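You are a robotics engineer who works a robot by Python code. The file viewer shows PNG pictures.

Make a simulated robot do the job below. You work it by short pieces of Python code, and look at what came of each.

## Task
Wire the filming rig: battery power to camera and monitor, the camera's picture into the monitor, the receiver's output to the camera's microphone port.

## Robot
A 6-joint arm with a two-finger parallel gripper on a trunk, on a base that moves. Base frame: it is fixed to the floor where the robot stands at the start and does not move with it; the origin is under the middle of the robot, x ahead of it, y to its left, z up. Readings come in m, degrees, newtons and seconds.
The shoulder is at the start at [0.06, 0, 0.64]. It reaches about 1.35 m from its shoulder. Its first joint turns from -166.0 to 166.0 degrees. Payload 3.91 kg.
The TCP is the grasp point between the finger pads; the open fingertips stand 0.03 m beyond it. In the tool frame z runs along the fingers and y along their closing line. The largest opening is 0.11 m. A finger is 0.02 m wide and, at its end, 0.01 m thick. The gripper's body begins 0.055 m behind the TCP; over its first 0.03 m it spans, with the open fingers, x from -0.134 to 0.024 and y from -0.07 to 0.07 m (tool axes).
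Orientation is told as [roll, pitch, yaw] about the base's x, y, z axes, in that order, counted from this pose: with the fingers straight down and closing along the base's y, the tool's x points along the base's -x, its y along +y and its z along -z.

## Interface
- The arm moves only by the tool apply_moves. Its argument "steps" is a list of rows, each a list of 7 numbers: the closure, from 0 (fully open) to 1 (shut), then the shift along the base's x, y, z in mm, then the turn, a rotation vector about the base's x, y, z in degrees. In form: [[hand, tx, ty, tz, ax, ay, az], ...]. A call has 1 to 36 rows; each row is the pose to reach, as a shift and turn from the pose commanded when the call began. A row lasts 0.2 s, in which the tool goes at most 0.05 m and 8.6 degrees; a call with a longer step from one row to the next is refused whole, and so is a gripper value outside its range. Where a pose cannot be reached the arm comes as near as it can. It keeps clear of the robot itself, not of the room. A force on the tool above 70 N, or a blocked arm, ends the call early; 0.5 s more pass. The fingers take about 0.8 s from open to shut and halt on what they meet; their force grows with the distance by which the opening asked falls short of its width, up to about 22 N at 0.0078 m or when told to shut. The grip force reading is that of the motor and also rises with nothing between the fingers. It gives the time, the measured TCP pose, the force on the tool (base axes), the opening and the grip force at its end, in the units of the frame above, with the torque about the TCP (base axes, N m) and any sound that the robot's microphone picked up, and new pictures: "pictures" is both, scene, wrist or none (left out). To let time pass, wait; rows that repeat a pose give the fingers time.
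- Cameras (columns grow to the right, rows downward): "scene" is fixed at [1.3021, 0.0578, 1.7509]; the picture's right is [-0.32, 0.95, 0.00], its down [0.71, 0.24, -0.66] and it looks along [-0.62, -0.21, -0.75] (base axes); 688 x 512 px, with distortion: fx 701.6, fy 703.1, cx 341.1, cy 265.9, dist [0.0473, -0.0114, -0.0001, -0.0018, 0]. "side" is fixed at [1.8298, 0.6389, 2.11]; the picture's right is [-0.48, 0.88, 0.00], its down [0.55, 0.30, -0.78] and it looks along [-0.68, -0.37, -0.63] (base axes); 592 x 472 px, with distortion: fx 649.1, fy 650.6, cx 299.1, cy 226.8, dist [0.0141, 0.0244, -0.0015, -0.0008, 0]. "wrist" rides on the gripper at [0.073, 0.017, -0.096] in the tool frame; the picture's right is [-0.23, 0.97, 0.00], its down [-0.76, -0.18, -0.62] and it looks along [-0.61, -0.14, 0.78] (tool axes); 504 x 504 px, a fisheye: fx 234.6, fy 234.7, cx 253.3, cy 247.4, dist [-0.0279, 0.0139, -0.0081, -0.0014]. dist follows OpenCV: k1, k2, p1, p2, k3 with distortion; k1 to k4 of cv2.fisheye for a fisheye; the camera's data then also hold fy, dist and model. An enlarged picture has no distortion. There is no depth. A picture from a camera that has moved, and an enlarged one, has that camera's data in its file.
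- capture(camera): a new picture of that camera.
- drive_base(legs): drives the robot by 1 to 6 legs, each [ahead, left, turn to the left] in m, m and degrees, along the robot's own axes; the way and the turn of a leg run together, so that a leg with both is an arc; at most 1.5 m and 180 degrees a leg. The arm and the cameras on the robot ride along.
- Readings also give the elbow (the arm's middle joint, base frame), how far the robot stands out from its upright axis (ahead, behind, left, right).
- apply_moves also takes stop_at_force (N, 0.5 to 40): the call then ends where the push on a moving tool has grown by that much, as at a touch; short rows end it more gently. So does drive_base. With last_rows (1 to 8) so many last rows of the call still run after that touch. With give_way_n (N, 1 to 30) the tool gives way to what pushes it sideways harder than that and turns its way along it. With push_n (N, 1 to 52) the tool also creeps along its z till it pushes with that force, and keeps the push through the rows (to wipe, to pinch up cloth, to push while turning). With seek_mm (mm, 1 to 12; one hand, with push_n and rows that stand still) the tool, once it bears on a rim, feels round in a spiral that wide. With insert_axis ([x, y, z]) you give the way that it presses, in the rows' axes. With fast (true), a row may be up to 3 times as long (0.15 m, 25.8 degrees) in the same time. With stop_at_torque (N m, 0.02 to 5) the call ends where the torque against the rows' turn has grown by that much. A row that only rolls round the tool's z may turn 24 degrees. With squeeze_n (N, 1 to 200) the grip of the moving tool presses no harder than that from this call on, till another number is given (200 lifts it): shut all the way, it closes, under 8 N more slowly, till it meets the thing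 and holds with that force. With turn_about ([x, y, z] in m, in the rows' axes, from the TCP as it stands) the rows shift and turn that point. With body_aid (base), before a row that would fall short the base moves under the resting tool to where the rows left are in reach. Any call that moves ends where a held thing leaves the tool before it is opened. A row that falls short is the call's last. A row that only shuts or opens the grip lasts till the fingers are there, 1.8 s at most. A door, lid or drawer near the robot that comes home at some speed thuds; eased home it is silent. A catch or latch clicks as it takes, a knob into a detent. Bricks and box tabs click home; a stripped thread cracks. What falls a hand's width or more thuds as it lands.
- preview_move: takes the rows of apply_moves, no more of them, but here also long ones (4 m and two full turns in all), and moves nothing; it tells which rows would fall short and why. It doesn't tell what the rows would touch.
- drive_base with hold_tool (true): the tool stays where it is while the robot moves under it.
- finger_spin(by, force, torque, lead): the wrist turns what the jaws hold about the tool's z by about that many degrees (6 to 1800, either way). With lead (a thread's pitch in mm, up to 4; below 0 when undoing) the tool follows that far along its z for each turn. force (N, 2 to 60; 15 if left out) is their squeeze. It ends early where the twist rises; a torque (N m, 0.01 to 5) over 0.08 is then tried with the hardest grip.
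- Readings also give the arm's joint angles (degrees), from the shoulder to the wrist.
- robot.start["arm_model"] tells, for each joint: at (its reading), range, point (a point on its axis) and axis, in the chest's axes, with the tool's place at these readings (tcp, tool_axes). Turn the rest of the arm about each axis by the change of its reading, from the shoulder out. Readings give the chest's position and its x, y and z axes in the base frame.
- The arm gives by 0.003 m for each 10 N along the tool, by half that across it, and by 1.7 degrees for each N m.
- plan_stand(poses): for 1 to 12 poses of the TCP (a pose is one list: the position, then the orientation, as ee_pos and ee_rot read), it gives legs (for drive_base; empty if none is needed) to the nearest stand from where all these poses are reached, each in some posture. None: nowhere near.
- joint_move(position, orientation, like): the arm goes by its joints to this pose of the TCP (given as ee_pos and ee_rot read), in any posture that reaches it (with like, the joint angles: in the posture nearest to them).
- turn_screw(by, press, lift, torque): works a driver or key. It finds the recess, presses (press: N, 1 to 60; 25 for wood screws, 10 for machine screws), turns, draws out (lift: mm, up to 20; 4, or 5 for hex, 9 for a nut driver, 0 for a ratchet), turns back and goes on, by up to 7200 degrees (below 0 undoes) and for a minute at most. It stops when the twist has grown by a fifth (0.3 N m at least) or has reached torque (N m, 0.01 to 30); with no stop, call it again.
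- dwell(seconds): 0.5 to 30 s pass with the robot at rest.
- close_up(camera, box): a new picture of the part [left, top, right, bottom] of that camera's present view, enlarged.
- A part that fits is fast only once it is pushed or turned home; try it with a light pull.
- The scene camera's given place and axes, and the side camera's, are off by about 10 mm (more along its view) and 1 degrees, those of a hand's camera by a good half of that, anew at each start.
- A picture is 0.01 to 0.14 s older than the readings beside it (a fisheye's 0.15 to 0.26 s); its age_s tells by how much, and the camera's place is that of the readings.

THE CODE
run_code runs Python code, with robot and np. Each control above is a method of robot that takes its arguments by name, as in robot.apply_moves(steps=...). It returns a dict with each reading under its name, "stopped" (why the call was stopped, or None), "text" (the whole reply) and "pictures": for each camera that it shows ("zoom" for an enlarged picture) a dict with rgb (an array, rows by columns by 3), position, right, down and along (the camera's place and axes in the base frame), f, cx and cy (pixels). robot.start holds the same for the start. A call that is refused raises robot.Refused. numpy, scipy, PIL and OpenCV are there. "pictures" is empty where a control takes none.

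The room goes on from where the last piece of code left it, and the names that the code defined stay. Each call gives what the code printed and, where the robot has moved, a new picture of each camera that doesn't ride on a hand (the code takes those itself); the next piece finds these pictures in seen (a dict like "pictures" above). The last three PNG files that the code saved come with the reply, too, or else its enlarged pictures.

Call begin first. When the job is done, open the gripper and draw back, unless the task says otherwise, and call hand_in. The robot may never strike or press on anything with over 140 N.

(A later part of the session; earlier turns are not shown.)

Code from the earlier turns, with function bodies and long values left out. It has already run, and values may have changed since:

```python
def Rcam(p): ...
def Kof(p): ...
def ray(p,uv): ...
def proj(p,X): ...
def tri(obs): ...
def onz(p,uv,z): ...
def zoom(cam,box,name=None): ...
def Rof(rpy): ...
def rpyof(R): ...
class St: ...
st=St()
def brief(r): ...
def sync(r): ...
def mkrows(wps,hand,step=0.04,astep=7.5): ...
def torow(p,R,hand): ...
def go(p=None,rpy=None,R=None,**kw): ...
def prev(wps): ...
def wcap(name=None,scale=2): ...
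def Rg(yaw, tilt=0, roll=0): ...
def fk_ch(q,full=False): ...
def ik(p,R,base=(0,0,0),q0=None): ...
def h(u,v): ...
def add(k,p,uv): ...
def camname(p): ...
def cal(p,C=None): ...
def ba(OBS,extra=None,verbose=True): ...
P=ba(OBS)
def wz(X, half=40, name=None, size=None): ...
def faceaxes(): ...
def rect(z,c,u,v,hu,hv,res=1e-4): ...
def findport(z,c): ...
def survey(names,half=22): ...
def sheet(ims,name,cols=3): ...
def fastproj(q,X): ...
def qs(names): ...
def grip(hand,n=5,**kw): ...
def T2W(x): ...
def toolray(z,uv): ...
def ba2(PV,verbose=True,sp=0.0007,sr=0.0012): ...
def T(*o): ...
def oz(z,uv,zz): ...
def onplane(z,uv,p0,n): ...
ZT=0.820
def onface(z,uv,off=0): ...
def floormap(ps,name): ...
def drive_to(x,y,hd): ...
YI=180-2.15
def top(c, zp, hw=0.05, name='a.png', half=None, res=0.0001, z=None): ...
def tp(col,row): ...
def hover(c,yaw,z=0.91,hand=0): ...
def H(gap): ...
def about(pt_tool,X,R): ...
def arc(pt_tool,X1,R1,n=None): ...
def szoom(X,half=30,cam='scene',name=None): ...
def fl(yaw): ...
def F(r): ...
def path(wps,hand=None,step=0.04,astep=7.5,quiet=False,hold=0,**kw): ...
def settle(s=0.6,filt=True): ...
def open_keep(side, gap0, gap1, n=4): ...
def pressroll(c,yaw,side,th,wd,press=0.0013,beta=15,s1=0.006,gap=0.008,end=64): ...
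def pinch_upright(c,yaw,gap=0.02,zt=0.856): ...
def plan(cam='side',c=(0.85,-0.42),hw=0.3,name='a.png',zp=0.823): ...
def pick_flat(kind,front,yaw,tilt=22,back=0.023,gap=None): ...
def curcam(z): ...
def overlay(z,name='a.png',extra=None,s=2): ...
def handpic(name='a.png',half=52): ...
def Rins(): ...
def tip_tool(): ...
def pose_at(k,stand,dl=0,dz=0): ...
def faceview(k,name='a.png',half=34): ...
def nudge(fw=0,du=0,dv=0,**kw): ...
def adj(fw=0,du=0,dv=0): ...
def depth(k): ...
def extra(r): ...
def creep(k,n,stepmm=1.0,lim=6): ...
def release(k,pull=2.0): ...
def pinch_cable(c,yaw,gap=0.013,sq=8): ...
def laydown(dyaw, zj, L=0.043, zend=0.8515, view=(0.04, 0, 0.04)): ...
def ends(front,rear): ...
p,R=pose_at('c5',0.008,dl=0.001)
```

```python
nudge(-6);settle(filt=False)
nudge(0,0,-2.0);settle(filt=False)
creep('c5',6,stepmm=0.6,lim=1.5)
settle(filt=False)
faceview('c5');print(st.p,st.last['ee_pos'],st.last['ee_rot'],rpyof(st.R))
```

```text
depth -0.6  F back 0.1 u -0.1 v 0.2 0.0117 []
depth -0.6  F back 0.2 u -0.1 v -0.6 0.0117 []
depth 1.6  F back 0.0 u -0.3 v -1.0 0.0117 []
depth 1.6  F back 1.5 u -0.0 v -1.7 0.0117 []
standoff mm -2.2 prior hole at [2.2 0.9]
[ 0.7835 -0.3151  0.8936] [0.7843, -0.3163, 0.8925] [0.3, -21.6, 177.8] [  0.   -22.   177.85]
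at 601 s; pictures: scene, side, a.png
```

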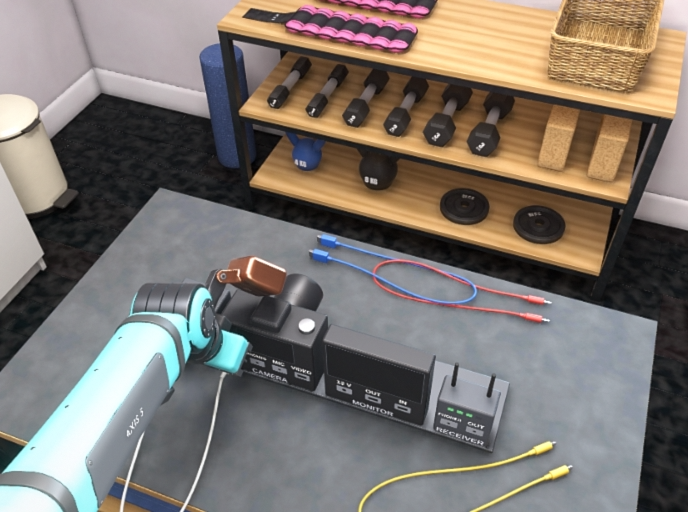

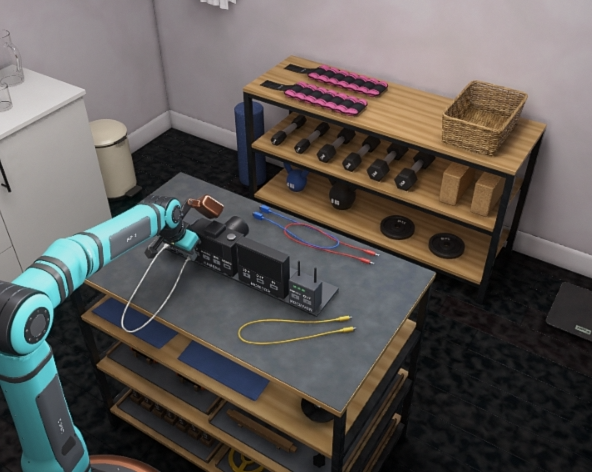

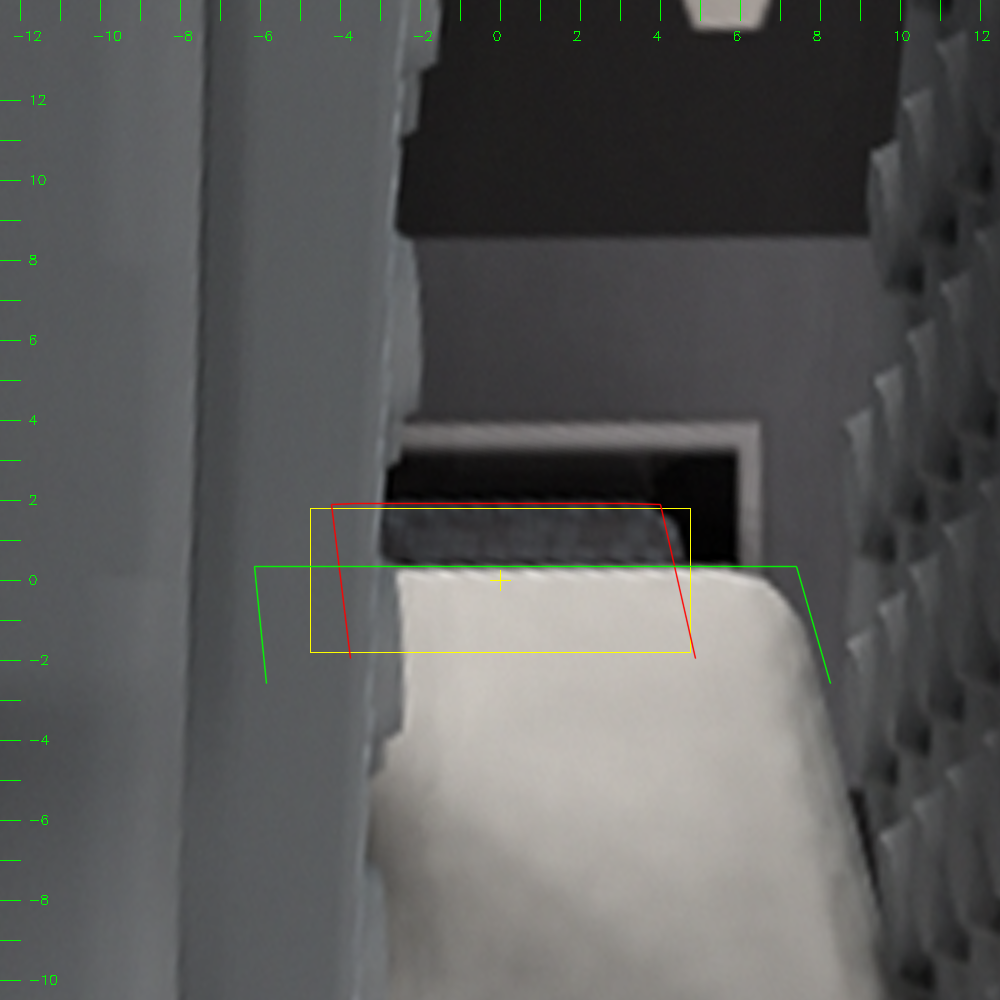

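```python
nudge(-0.3,0.9,0);r=settle(filt=False);print(F(r))
a=faceview('c5')
creep('c5',4,stepmm=0.8,lim=6)
b=faceview('c5')
sheet([a[150:850,150:850],b[150:850,150:850]],'a.png',2)
```

```text
[ 0.88 -0.74 -2.82]
standoff mm -2.2 prior hole at [1.5 0.9]
depth 1.8  F back 0.2 u -0.3 v -2.2 0.0117 []
depth 3.0  F back 2.9 u -0.9 v -0.3 0.0117 []
depth 3.1  F back 5.7 u 0.1 v -1.7 0.0117 []
depth 3.4  F back 7.4 u -0.6 v -0.2 0.0117 []
standoff mm -4.6 prior hole at [ 1.2 -0.4]
at 606 s; pictures: scene, side, a.png
```

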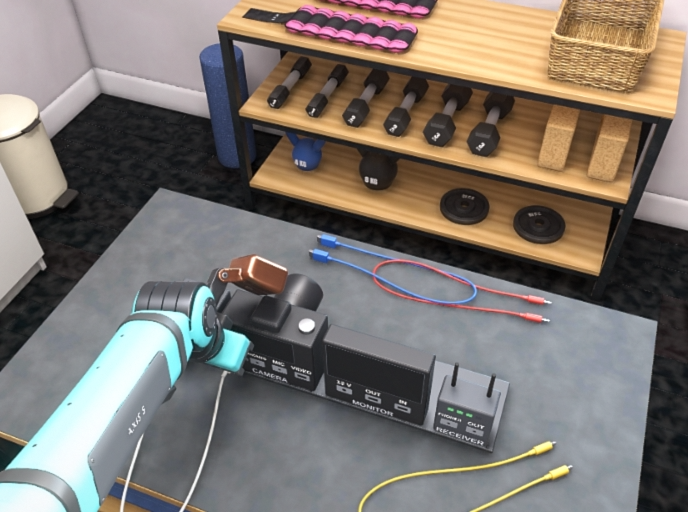

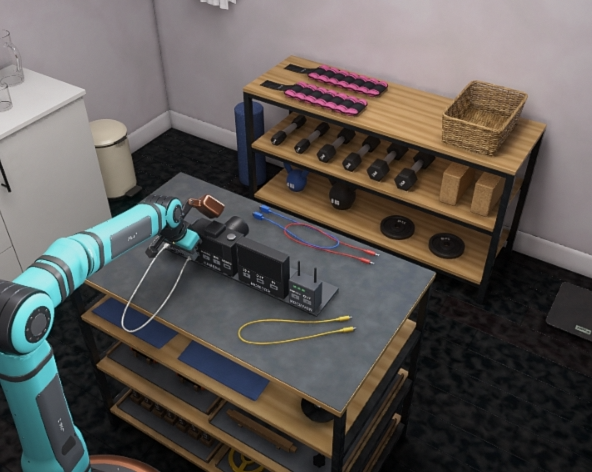

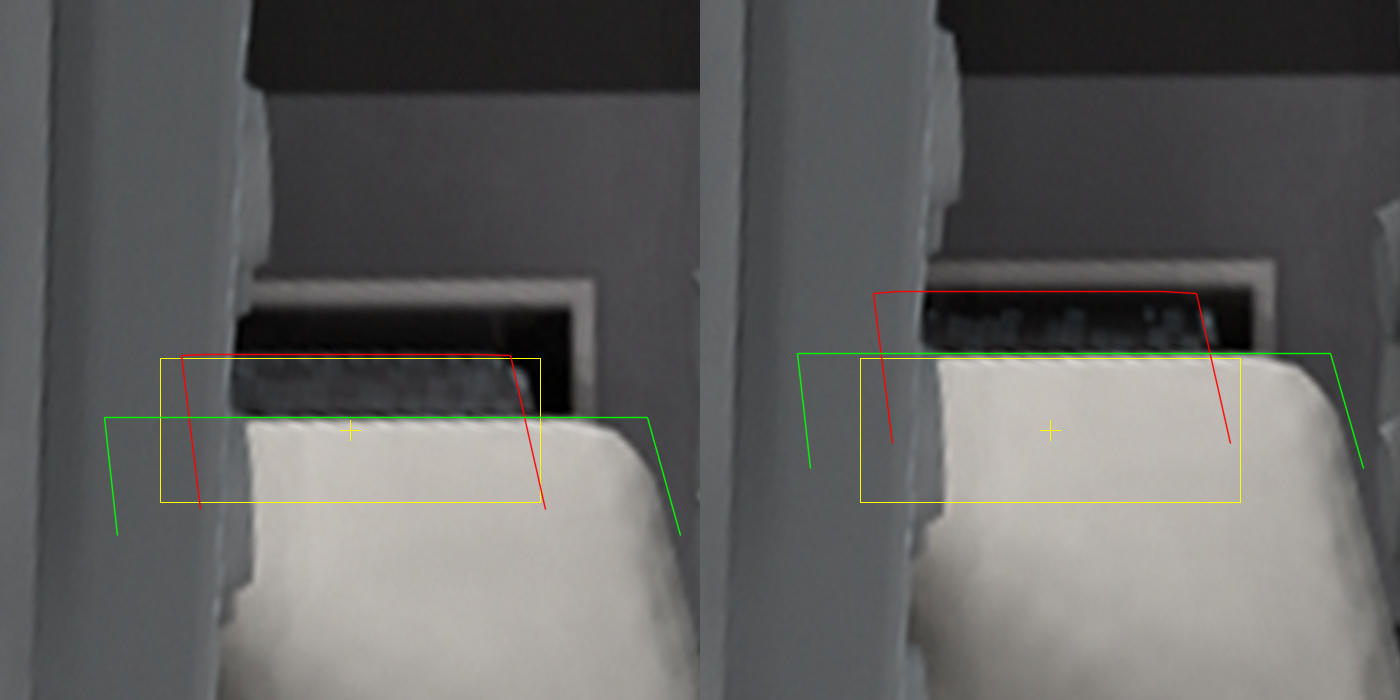

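```python
def creep(k,n,stepmm=1.0,lim=6,after=None):
    nn,u,v=faceaxes();sn=False
    for i in range(n):
        st.p=st.p-nn*stepmm*1e-3
        r=robot.apply_moves(steps=[[st.hand,*[float(x) for x in -nn*stepmm],0,0,0]]*4);st.last=r;f=F(r);e=extra(r)
        print('depth %.1f  F back %.1f u %.1f v %.1f'%(depth(k),f@nn,f@u,f@v),r['finger_gap'],e)
        if sn and f@nn>(after or 12): break
        sn=sn or any('snap' in x or 'click' in x for x in e)
        if np.linalg.norm(f)>lim or r['stopped']: break
    return sn
sn=creep('c5',9,lim=18)
faceview('c5')
```

```text
depth 4.0  F back 7.1 u -0.4 v 0.3 0.0117 []
depth 4.2  F back 9.9 u 0.1 v 0.6 0.0117 []
depth 4.6  F back 10.8 u 0.8 v -1.7 0.0117 []
depth 6.4  F back 11.7 u 0.5 v -1.9 0.0117 []
depth 7.7  F back 9.2 u -0.2 v -2.1 0.0117 ['heard: snap']
depth 9.5  F back 10.2 u 0.4 v -2.5 0.0117 []
depth 9.5  F back 9.9 u 0.4 v -2.5 0.0117 []
depth 9.6  F back 15.0 u 1.2 v -2.6 0.0117 []
standoff mm -11.8 prior hole at [1.  0.5]
at 613 s; pictures: scene, side, a.png
```

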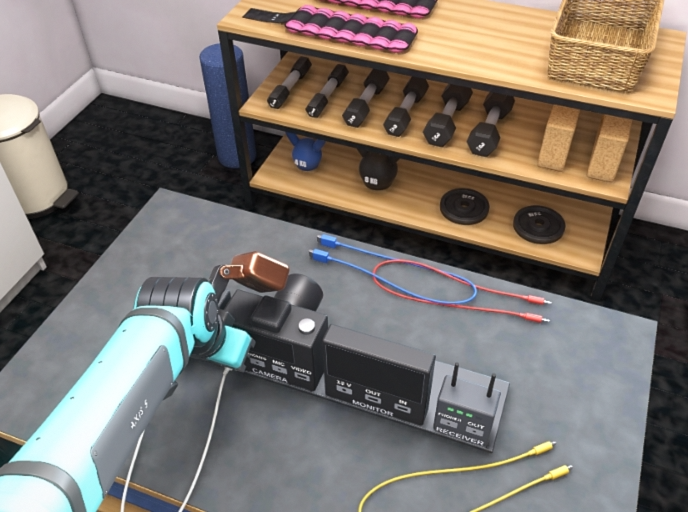

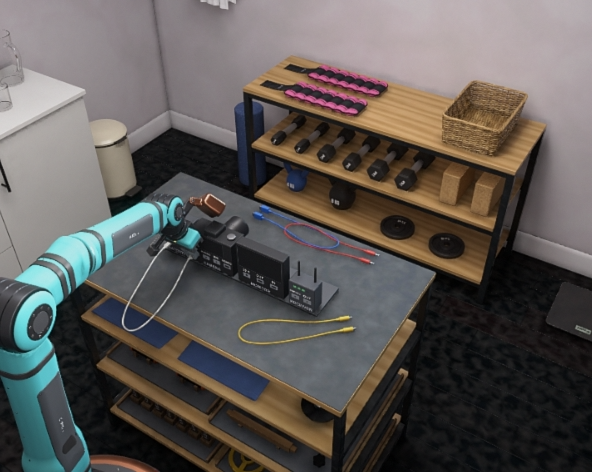

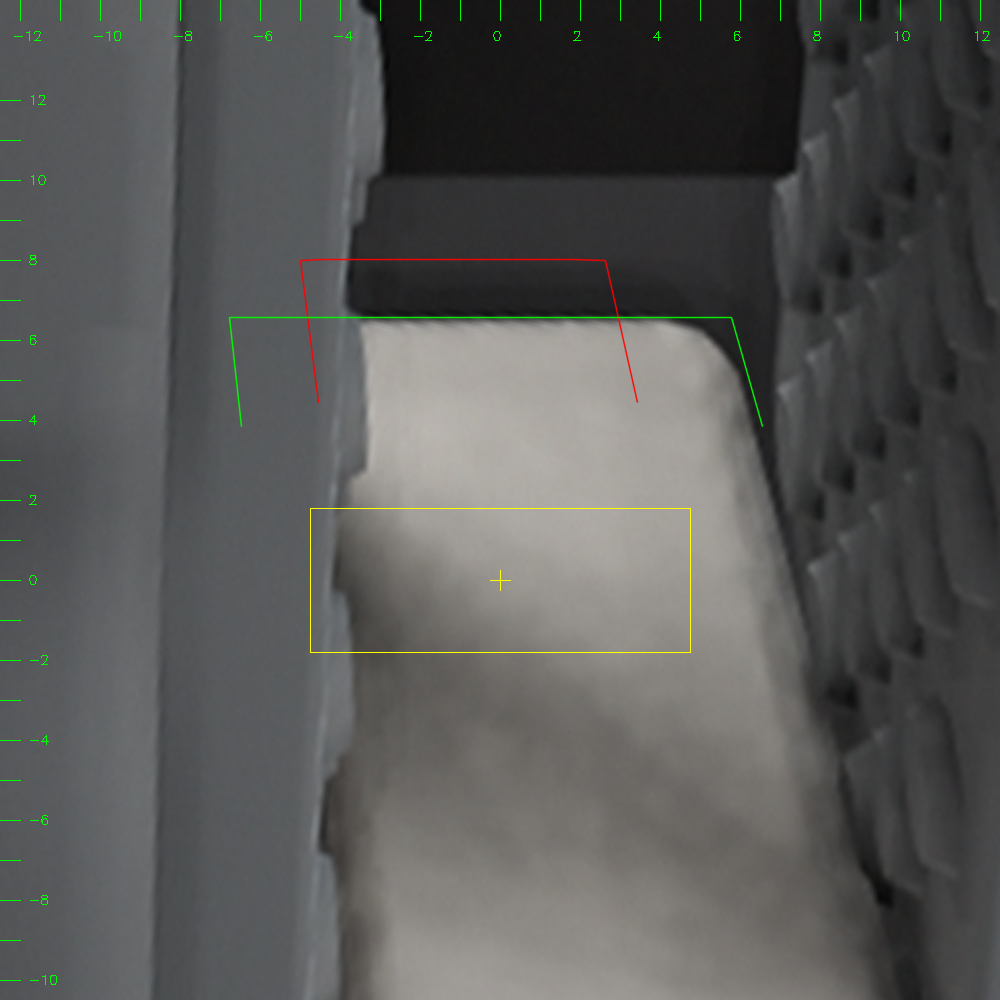

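```python
release('c5')
grip(0,4);settle()
wz(P['b12']+[0.015,0.01,0],70,'b.png')
path([([0.88,-0.25,1.05],Rg(178,10)),([0.85,0.10,1.07],Rg(150,0)),([0.76,0.19,1.05],Rg(125,0))],quiet=True)
hover([0.757,0.168],125,z=0.94)
top([0.76,0.165],0.8255)
```

```text
depth 9.6  F back 12.8 u 2.7 v -2.4 []
depth 9.7  F back 9.4 u 1.0 v -2.6 []
depth 9.6  F back 5.1 u 1.2 v -2.0 []
depth 9.5  F back 1.1 u 0.3 v -2.1 []
depth 9.6  F back 0.4 u 0.0 v -2.6 []
depth 9.6  F back 0.2 u 0.5 v -2.4 []
depth 9.7  F back -4.6 u 1.2 v -2.5 []
[-0.11 -0.08 -0.05] []
[]
at 634 s; pictures: scene, side, b.png, a.png
```

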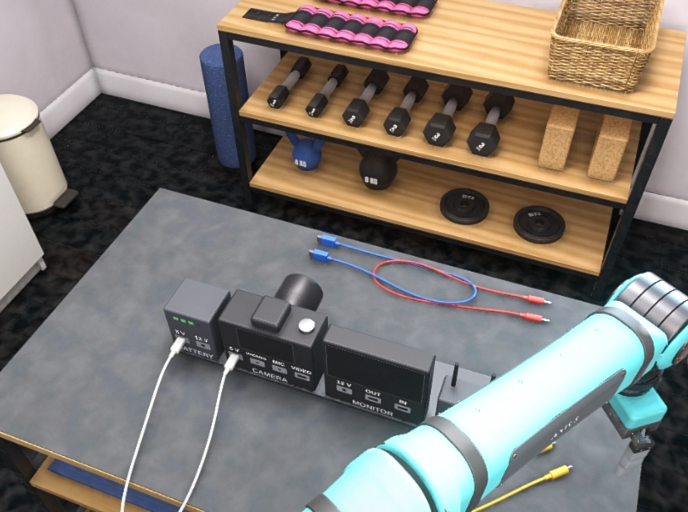

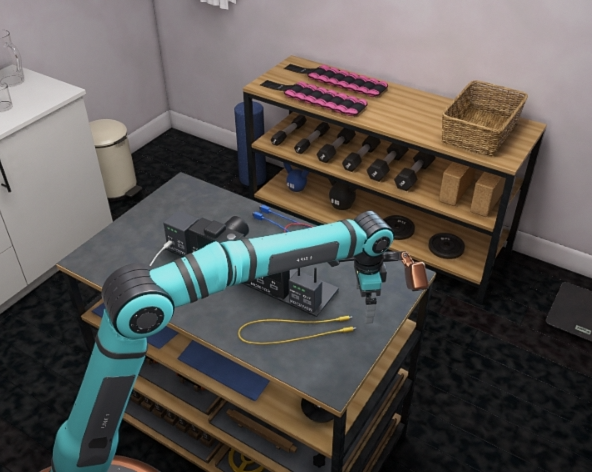

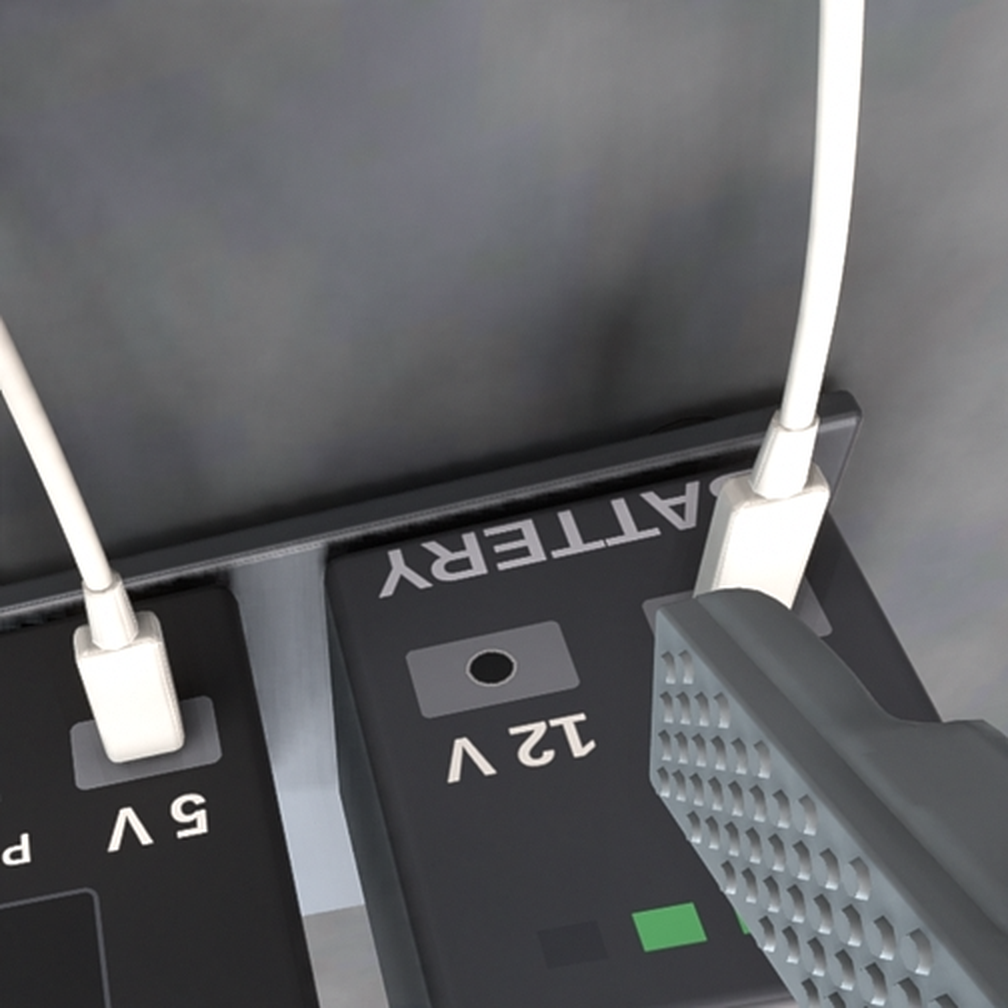

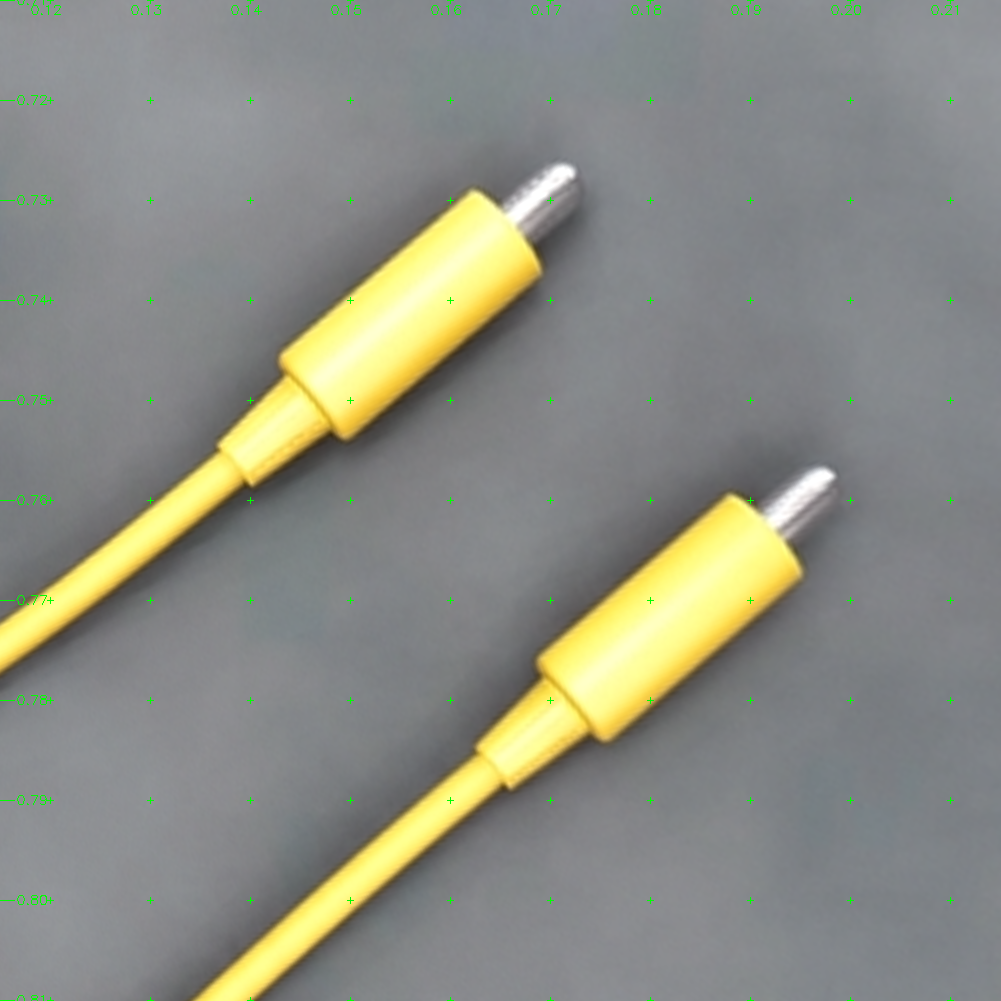

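```python
def boxpts(x0,x1,y0,y1,z0,z1,s=0.006):
    g=np.stack(np.meshgrid(*[np.linspace(a,b,max(2,int(abs(b-a)/s)+1)) for a,b in((x0,x1),(y0,y1),(z0,z1))]),-1).reshape(-1,3);return g
HAND={'bar':boxpts(-.025,.025,-.07,.07,-.105,-.055),'gray':boxpts(-.044,-.024,-.035,.035,-.095,-.058),'copper':boxpts(-.142,-.09,-.08,.02,-.14,-.052),
      'cam':boxpts(.06,.097,-.003,.037,-.127,-.092),'wrist':boxpts(-.055,.055,-.055,.055,-.26,-.14,0.012)}
RIG={'bat':(-.068,0,-.111,-.036,.933),'cam':(-.062,0,-.025,.138,.953),'hump':(-.056,-.006,.03,.085,.968),'knob':(-.045,-.02,.1,.124,.962),'lens':(-.13,-.06,.02,.09,.94),'mon':(-.031,0,.148,.301,.974),
     'rec':(-.052,0,.319,.395,.919),'ant1':(-.034,-.026,.325,.333,.968),'ant2':(-.034,-.026,.376,.384,.968),'table':(-.35,.22,-.365,.61,.82)}
def clear(p,R,show=True):
    n,u,v=faceaxes();out=[]
    for hn,pts_ in HAND.items():
        W=np.array(p)+pts_@R.T-[P['c5'][0],P['c5'][1],0];Q=np.c_[W@n,W@u,W[:,2]]
        for rn,(a,b,c_,d,t) in RIG.items():
            dd=np.maximum(np.maximum([a,c_,0.80]-Q,Q-[b,d,t]),0);out.append((round(float(np.linalg.norm(dd,axis=1).min())*1000,1),hn,rn))
    out.sort()
    if show: print(out[:3])
    return out[0][0]
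def pickpose(front,yaw,tilt,back=0.023):
    R=Rg(yaw,tilt);return about([0.01,0,0.03],np.array([front[0],front[1],ZT])-fl(yaw)[0]*back,R),R
a2,yw2=ends((768,533),(572,703));a1,yw1=ends((508,230),(312,400))
for t in(15,25,28): 
    print(t);clear(*pickpose(a2,yw2,t));clear(*pickpose(a1,yw1,t))
for k in('b12','cmic','cvid','m12','min','rout'):
  for t in(22,25,28):
    R=Rg(YI,t);f,l=fl(YI);print(k,t,end=' ')
    print([clear(about([0.01,0,0.03],P[k]-f*(0.023+s)-[0,0,0.005],R),R,False) for s in(0,0.01,0.02,0.04,0.06)])
```

```text
[0.7633 0.1918 0.8255] 130.93663400706697 0.025945327132260266
[0.733  0.1658 0.8255] 130.93663400706697 0.025945327132260266
15
[(14.0, 'bar', 'rec'), (24.1, 'bar', 'ant2'), (34.4, 'cam', 'rec')]
[(0.0, 'bar', 'rec'), (1.1, 'bar', 'ant2'), (6.8, 'cam', 'rec')]
25
[(0.0, 'bar', 'rec'), (23.6, 'bar', 'ant2'), (40.8, 'wrist', 'ant2')]
[(0.0, 'bar', 'ant2'), (0.0, 'bar', 'rec'), (11.6, 'wrist', 'ant2')]
28
[(0.0, 'bar', 'rec'), (23.6, 'bar', 'ant2'), (41.3, 'wrist', 'ant2')]
[(0.0, 'bar', 'ant2'), (0.0, 'bar', 'rec'), (11.6, 'wrist', 'ant2')]
b12 22 [8.5, 8.5, 8.5, 10.5, 17.3]
b12 25 [11.0, 11.0, 11.0, 15.3, 23.3]
b12 28 [13.5, 13.5, 13.5, 20.7, 29.9]
cmic 22 [6.4, 0.4, 0.4, 1.0, 8.2]
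cmic 25 [4.1, 3.5, 3.5, 6.3, 14.9]
cmic 28 [6.3, 6.3, 6.3, 11.9, 21.1]
cvid 22 [6.0, 0.2, 0.2, 0.6, 7.9]
cvid 25 [4.0, 3.3, 3.3, 6.0, 14.5]
cvid 28 [6.0, 6.0, 6.0, 11.5, 20.7]
m12 22 [5.5, 0.3, 0.3, 0.6, 8.0]
m12 25 [4.2, 3.4, 3.4, 6.2, 14.7]
m12 28 [6.2, 6.2, 6.2, 11.6, 20.8]
min 22 [5.3, 0.4, 0.4, 0.6, 8.0]
min 25 [4.3, 3.5, 3.5, 6.3, 14.6]
min 28 [6.3, 6.3, 6.3, 11.6, 20.8]
rout 22 [8.7, 6.4, 8.8, 15.9, 23.2]
rout 25 [9.5, 9.7, 13.7, 22.2, 30.7]
rout 28 [12.2, 14.8, 19.6, 28.9, 38.2]
at 634 s; pictures: none, as the robot has not moved
```

```python
c=tp(670,618);clear([c[0],c[1],0.852],Rg(yw2,0))
pinch_upright(c,yw2,gap=0.022,zt=0.8515)
go(st.p+[0,0,0.012],step=0.006,quiet=True)
go([0.845,0.225,0.862],R=Rg(120,0),step=0.01,quiet=True)
go([0.845,0.225,0.852],step=0.003,quiet=True,stop_at_force=2)
grip(H(0.022),4);go(st.p+[0,0,0.04],step=0.01,quiet=True)
hover([0.845,0.225],120,z=0.92)
top([0.845,0.225],0.8255)
```

```text
[(34.1, 'bar', 'rec'), (39.2, 'cam', 'rec'), (45.1, 'bar', 'ant2')]
gap 0.0101 [0.6, 0.9, 0.1]
at 650 s; pictures: scene, side, a.png
```

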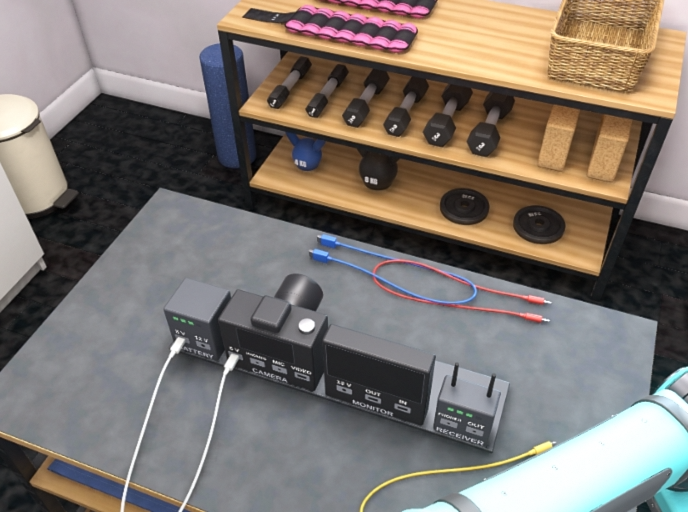

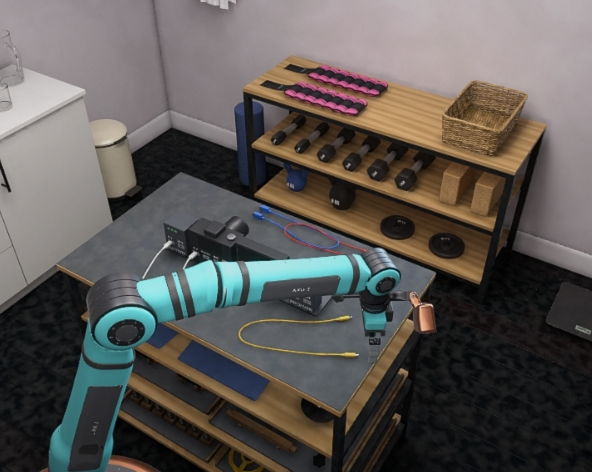

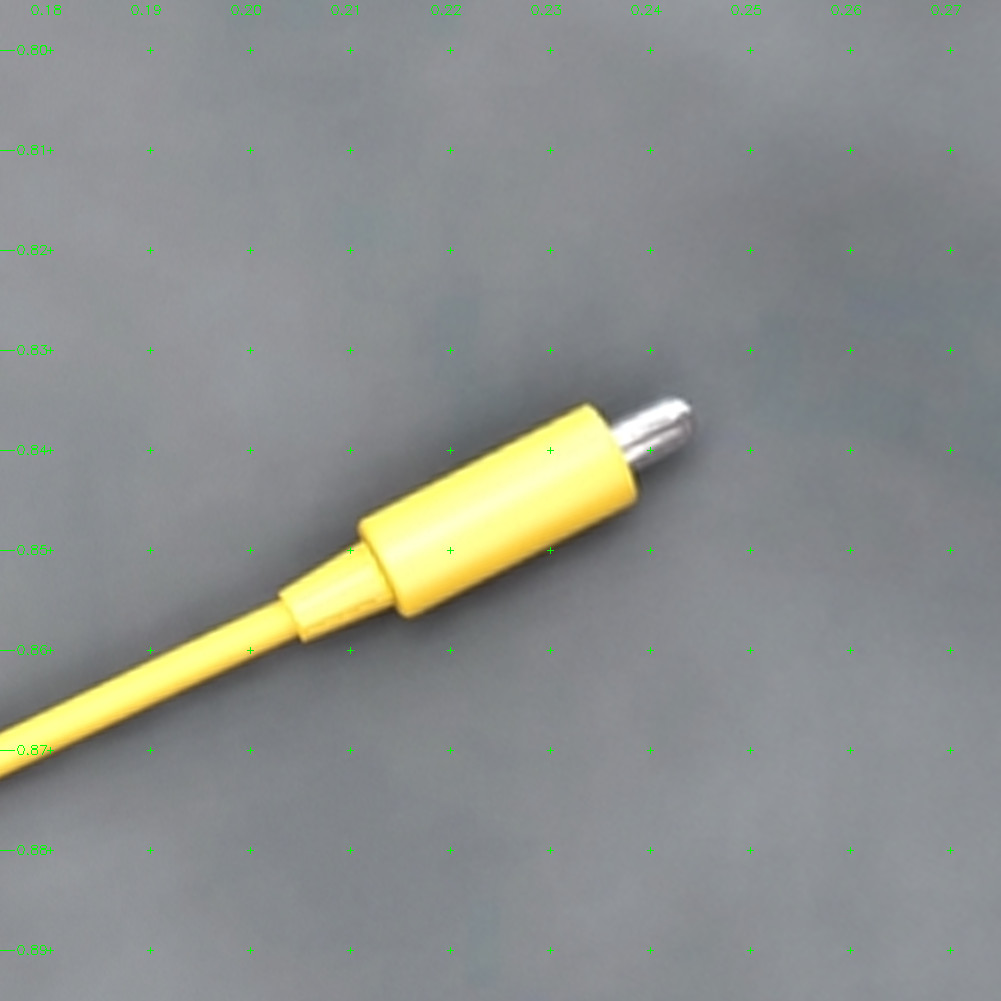

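```python
a,y=ends((612,450),(383,568));clear(*pickpose(a,y,27))
pick_flat('dc',a,y,tilt=27,back=0.022)
go(st.p+[0,0,0.03],step=0.008,quiet=True);settle()
adj(0.2,-0.4,0.2)
HZ=handpic()
```

```text
[0.84   0.2362 0.8255] 117.2613197771498 0.025761405241174217
[(64.5, 'bar', 'rec'), (68.9, 'bar', 'table'), (69.2, 'cam', 'table')]
pos [0.8518 0.2142 0.8516] rot [0.5, -26.8, 117.1] F [-0.5, -0.5, -0.7] T [0.0, 0.0, 0.03] gap 0.0211 ff 0.0 J [33.0, 5.1, 0.0, 109.8, -17.9, 42.1, 38.9] stop: stopped in row 12: the force on the tool changed by as much as was asked; the commanded pose now lies on the row's line, as far along as the tool got
   > joints allow a turn about the tool's z of: [130.0, -210.0]
   > stopped in row 12: the force on the tool changed by as much as was asked; the commanded pose now lies on the row's line, as far along as the tool got
touch dz 0.00032989927695359356 [0.25 0.12 0.14]
gap 0.0097 21.6 [0.11 0.02 0.18]
at 662 s; pictures: scene, side, a.png
```

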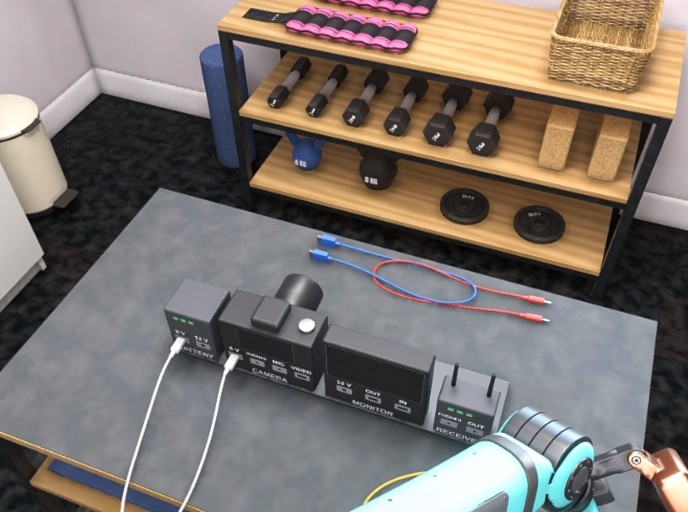

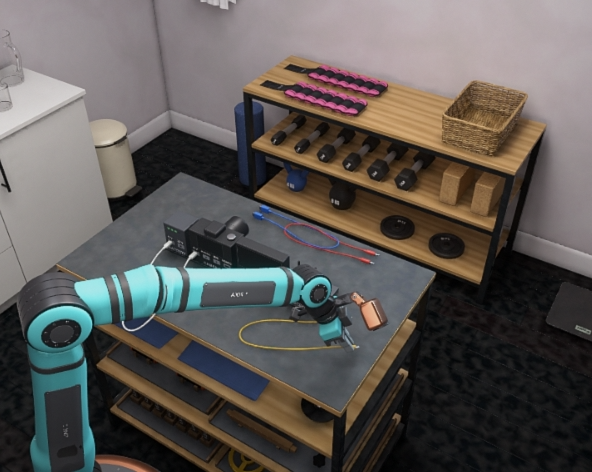

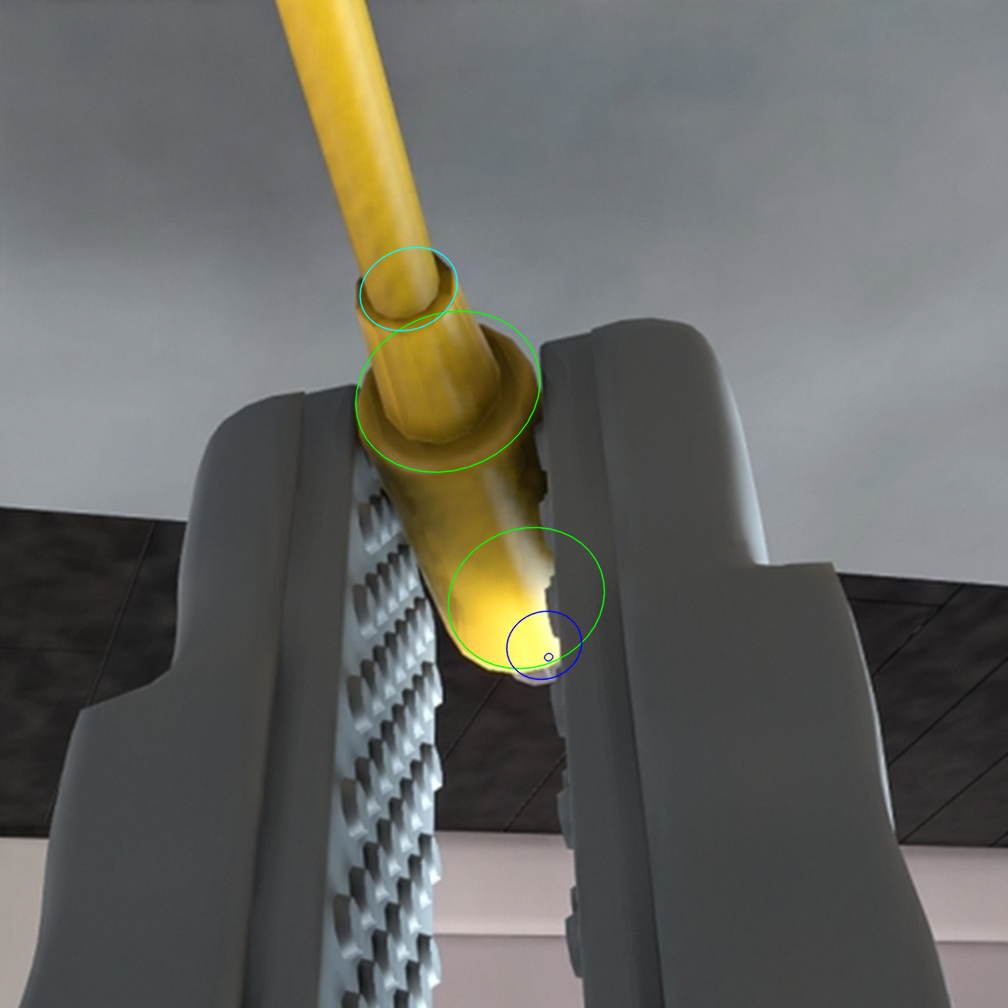

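```python
adj(0,0.3,0.3)
for k in('b5','b12','c5','cph','cmic','cvid'): P[k]=P[k]+np.array([-0.0013,-0.0012,0])
for k in('m12','mout','min'): P[k]=P[k]+np.array([-0.0007,-0.0008,0])
p,R=pose_at('m12',0.006)
path([([0.88,0.20,1.02],Rg(135,27)),([0.92,0.05,1.10],R),([0.90,-0.14,1.05],R),(p+[0.05,0,0.02],R),(p+[0.02,0,0.0],R)],step=0.02,quiet=True);settle()
r=path([(p,R)],step=0.004,quiet=True,stop_at_force=3);settle();settle()
faceview('m12');szoom(P['m12']+[0,0,0.06],55,'side',name='b.png')
```

```text
standoff mm 6.2 prior hole at [1.5 0.3]
at 675 s; pictures: scene, side, a.png, b.png
```

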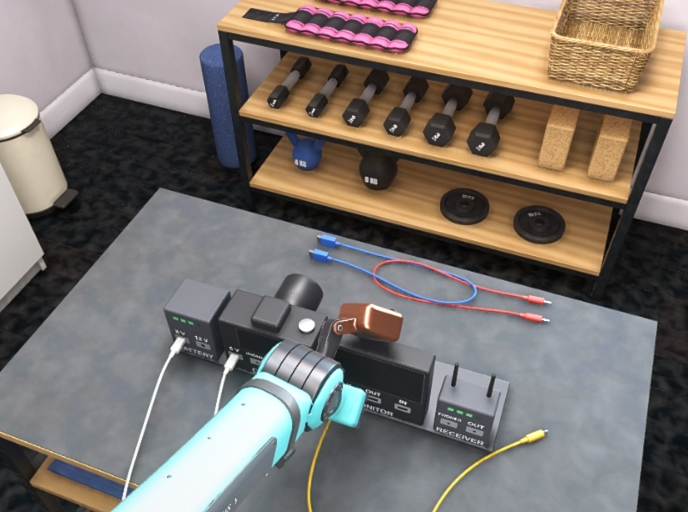

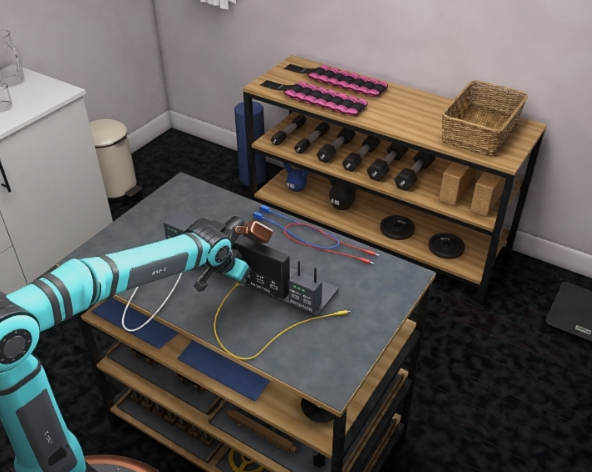

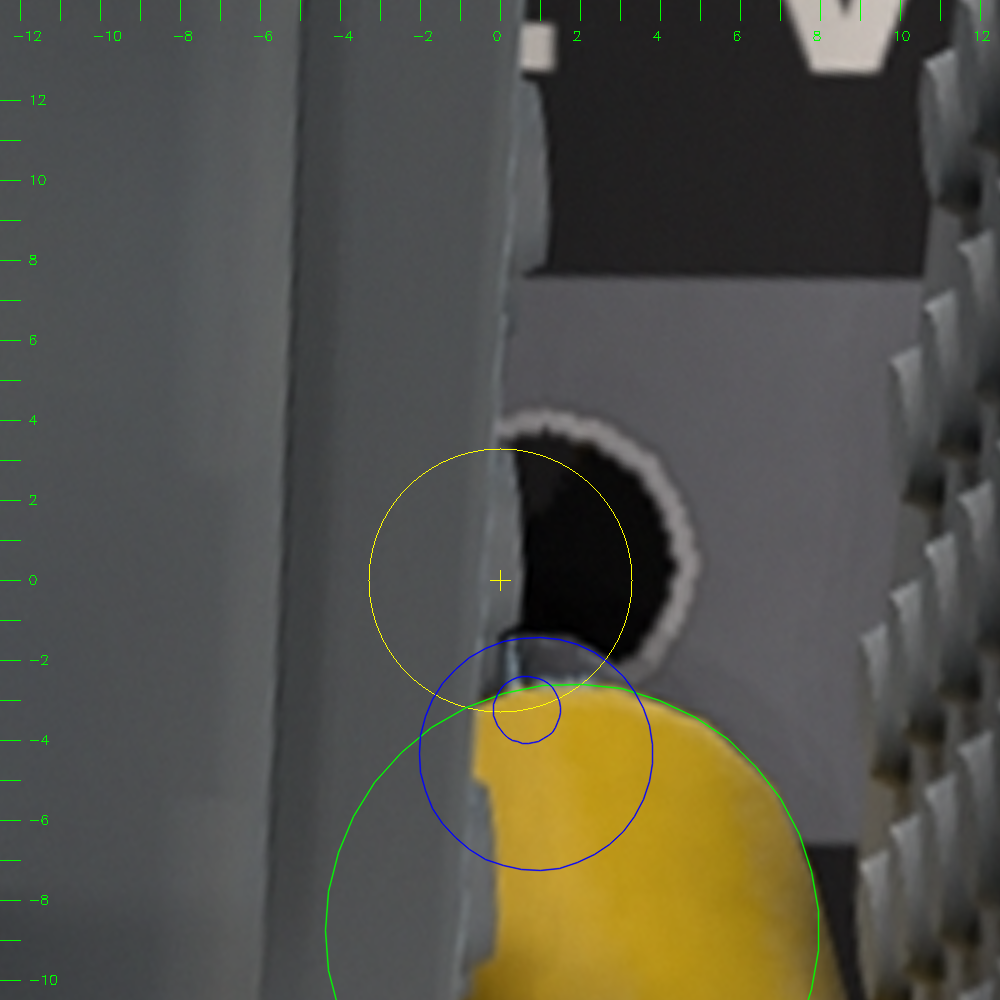

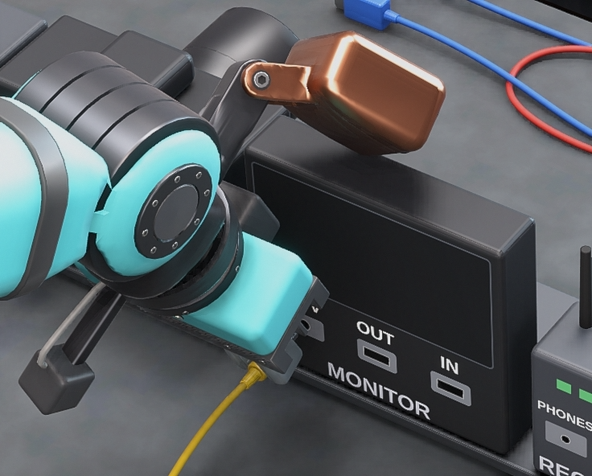

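```python
nudge(3,1.0,0.2);settle()
a=faceview('m12')
creep('m12',8,lim=3)
b=faceview('m12')
sheet([a[150:850,150:850],b[150:850,150:850]],'a.png',2)
```

```text
standoff mm 3.6 prior hole at [0.5 0.3]
depth -1.7  F back -0.1 u -0.0 v -0.5 0.0097 []
depth -1.3  F back 0.0 u -0.5 v -0.6 0.0097 []
depth 0.1  F back -0.1 u -0.0 v 0.2 0.0097 []
depth 0.6  F back 1.1 u 2.1 v -0.5 0.0095 []
depth 0.4  F back 1.5 u 1.2 v 0.2 0.0095 []
depth 3.2  F back 2.8 u 0.8 v 0.9 0.0095 []
depth 3.2  F back 3.0 u 0.7 v 0.8 0.0095 []
standoff mm -3.4 prior hole at [0.5 0. ]
at 682 s; pictures: scene, side, a.png
```

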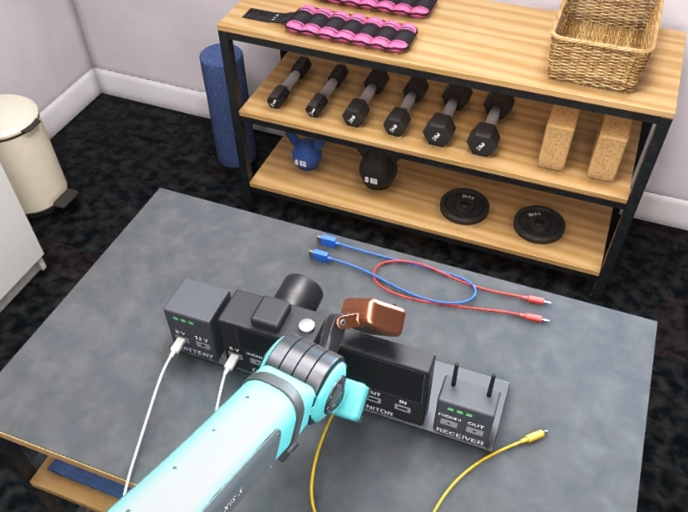

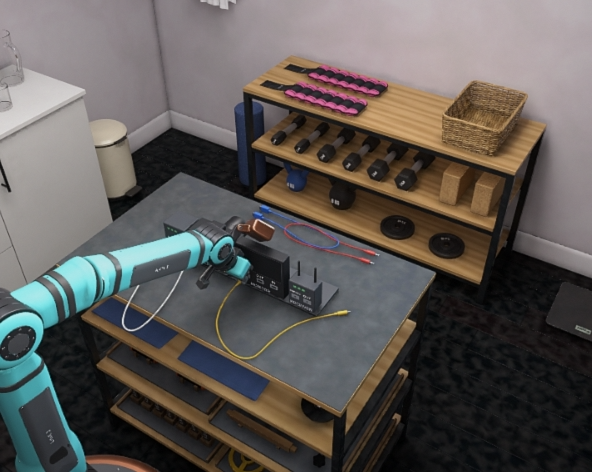

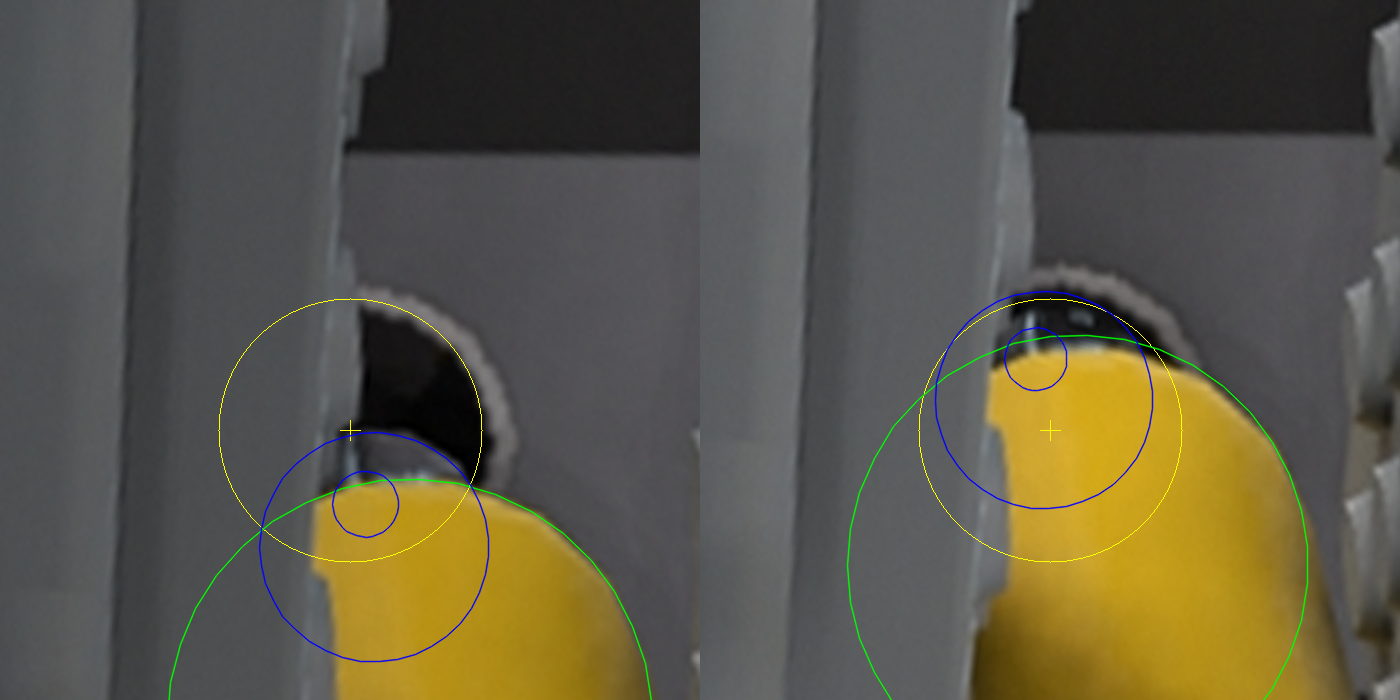

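```python
sn=creep('m12',14,lim=18)
faceview('m12');szoom(P['m12']+[0,0,0.03],35,'side',name='b.png')
```

```text
depth 4.3  F back 4.1 u 1.1 v 2.1 0.0095 []
depth 3.5  F back 5.9 u 1.2 v 0.5 0.0095 []
depth 4.4  F back 7.5 u 1.6 v 0.3 0.0095 []
depth 4.9  F back 9.4 u -0.3 v 0.0 0.0095 []
depth 6.2  F back 11.3 u -0.2 v 2.1 0.0095 []
depth 6.9  F back 10.1 u 0.3 v 2.1 0.0095 []
depth 7.1  F back 9.0 u 1.5 v 2.0 0.0095 []
depth 9.7  F back 9.1 u 2.5 v 0.1 0.0095 ['heard: snap']
depth 11.2  F back 10.3 u 2.9 v -0.5 0.0095 []
depth 11.2  F back 13.2 u 2.9 v 0.9 0.0095 []
standoff mm -12.5 prior hole at [ 0.2 -0.1]
at 691 s; pictures: scene, side, a.png, b.png
```

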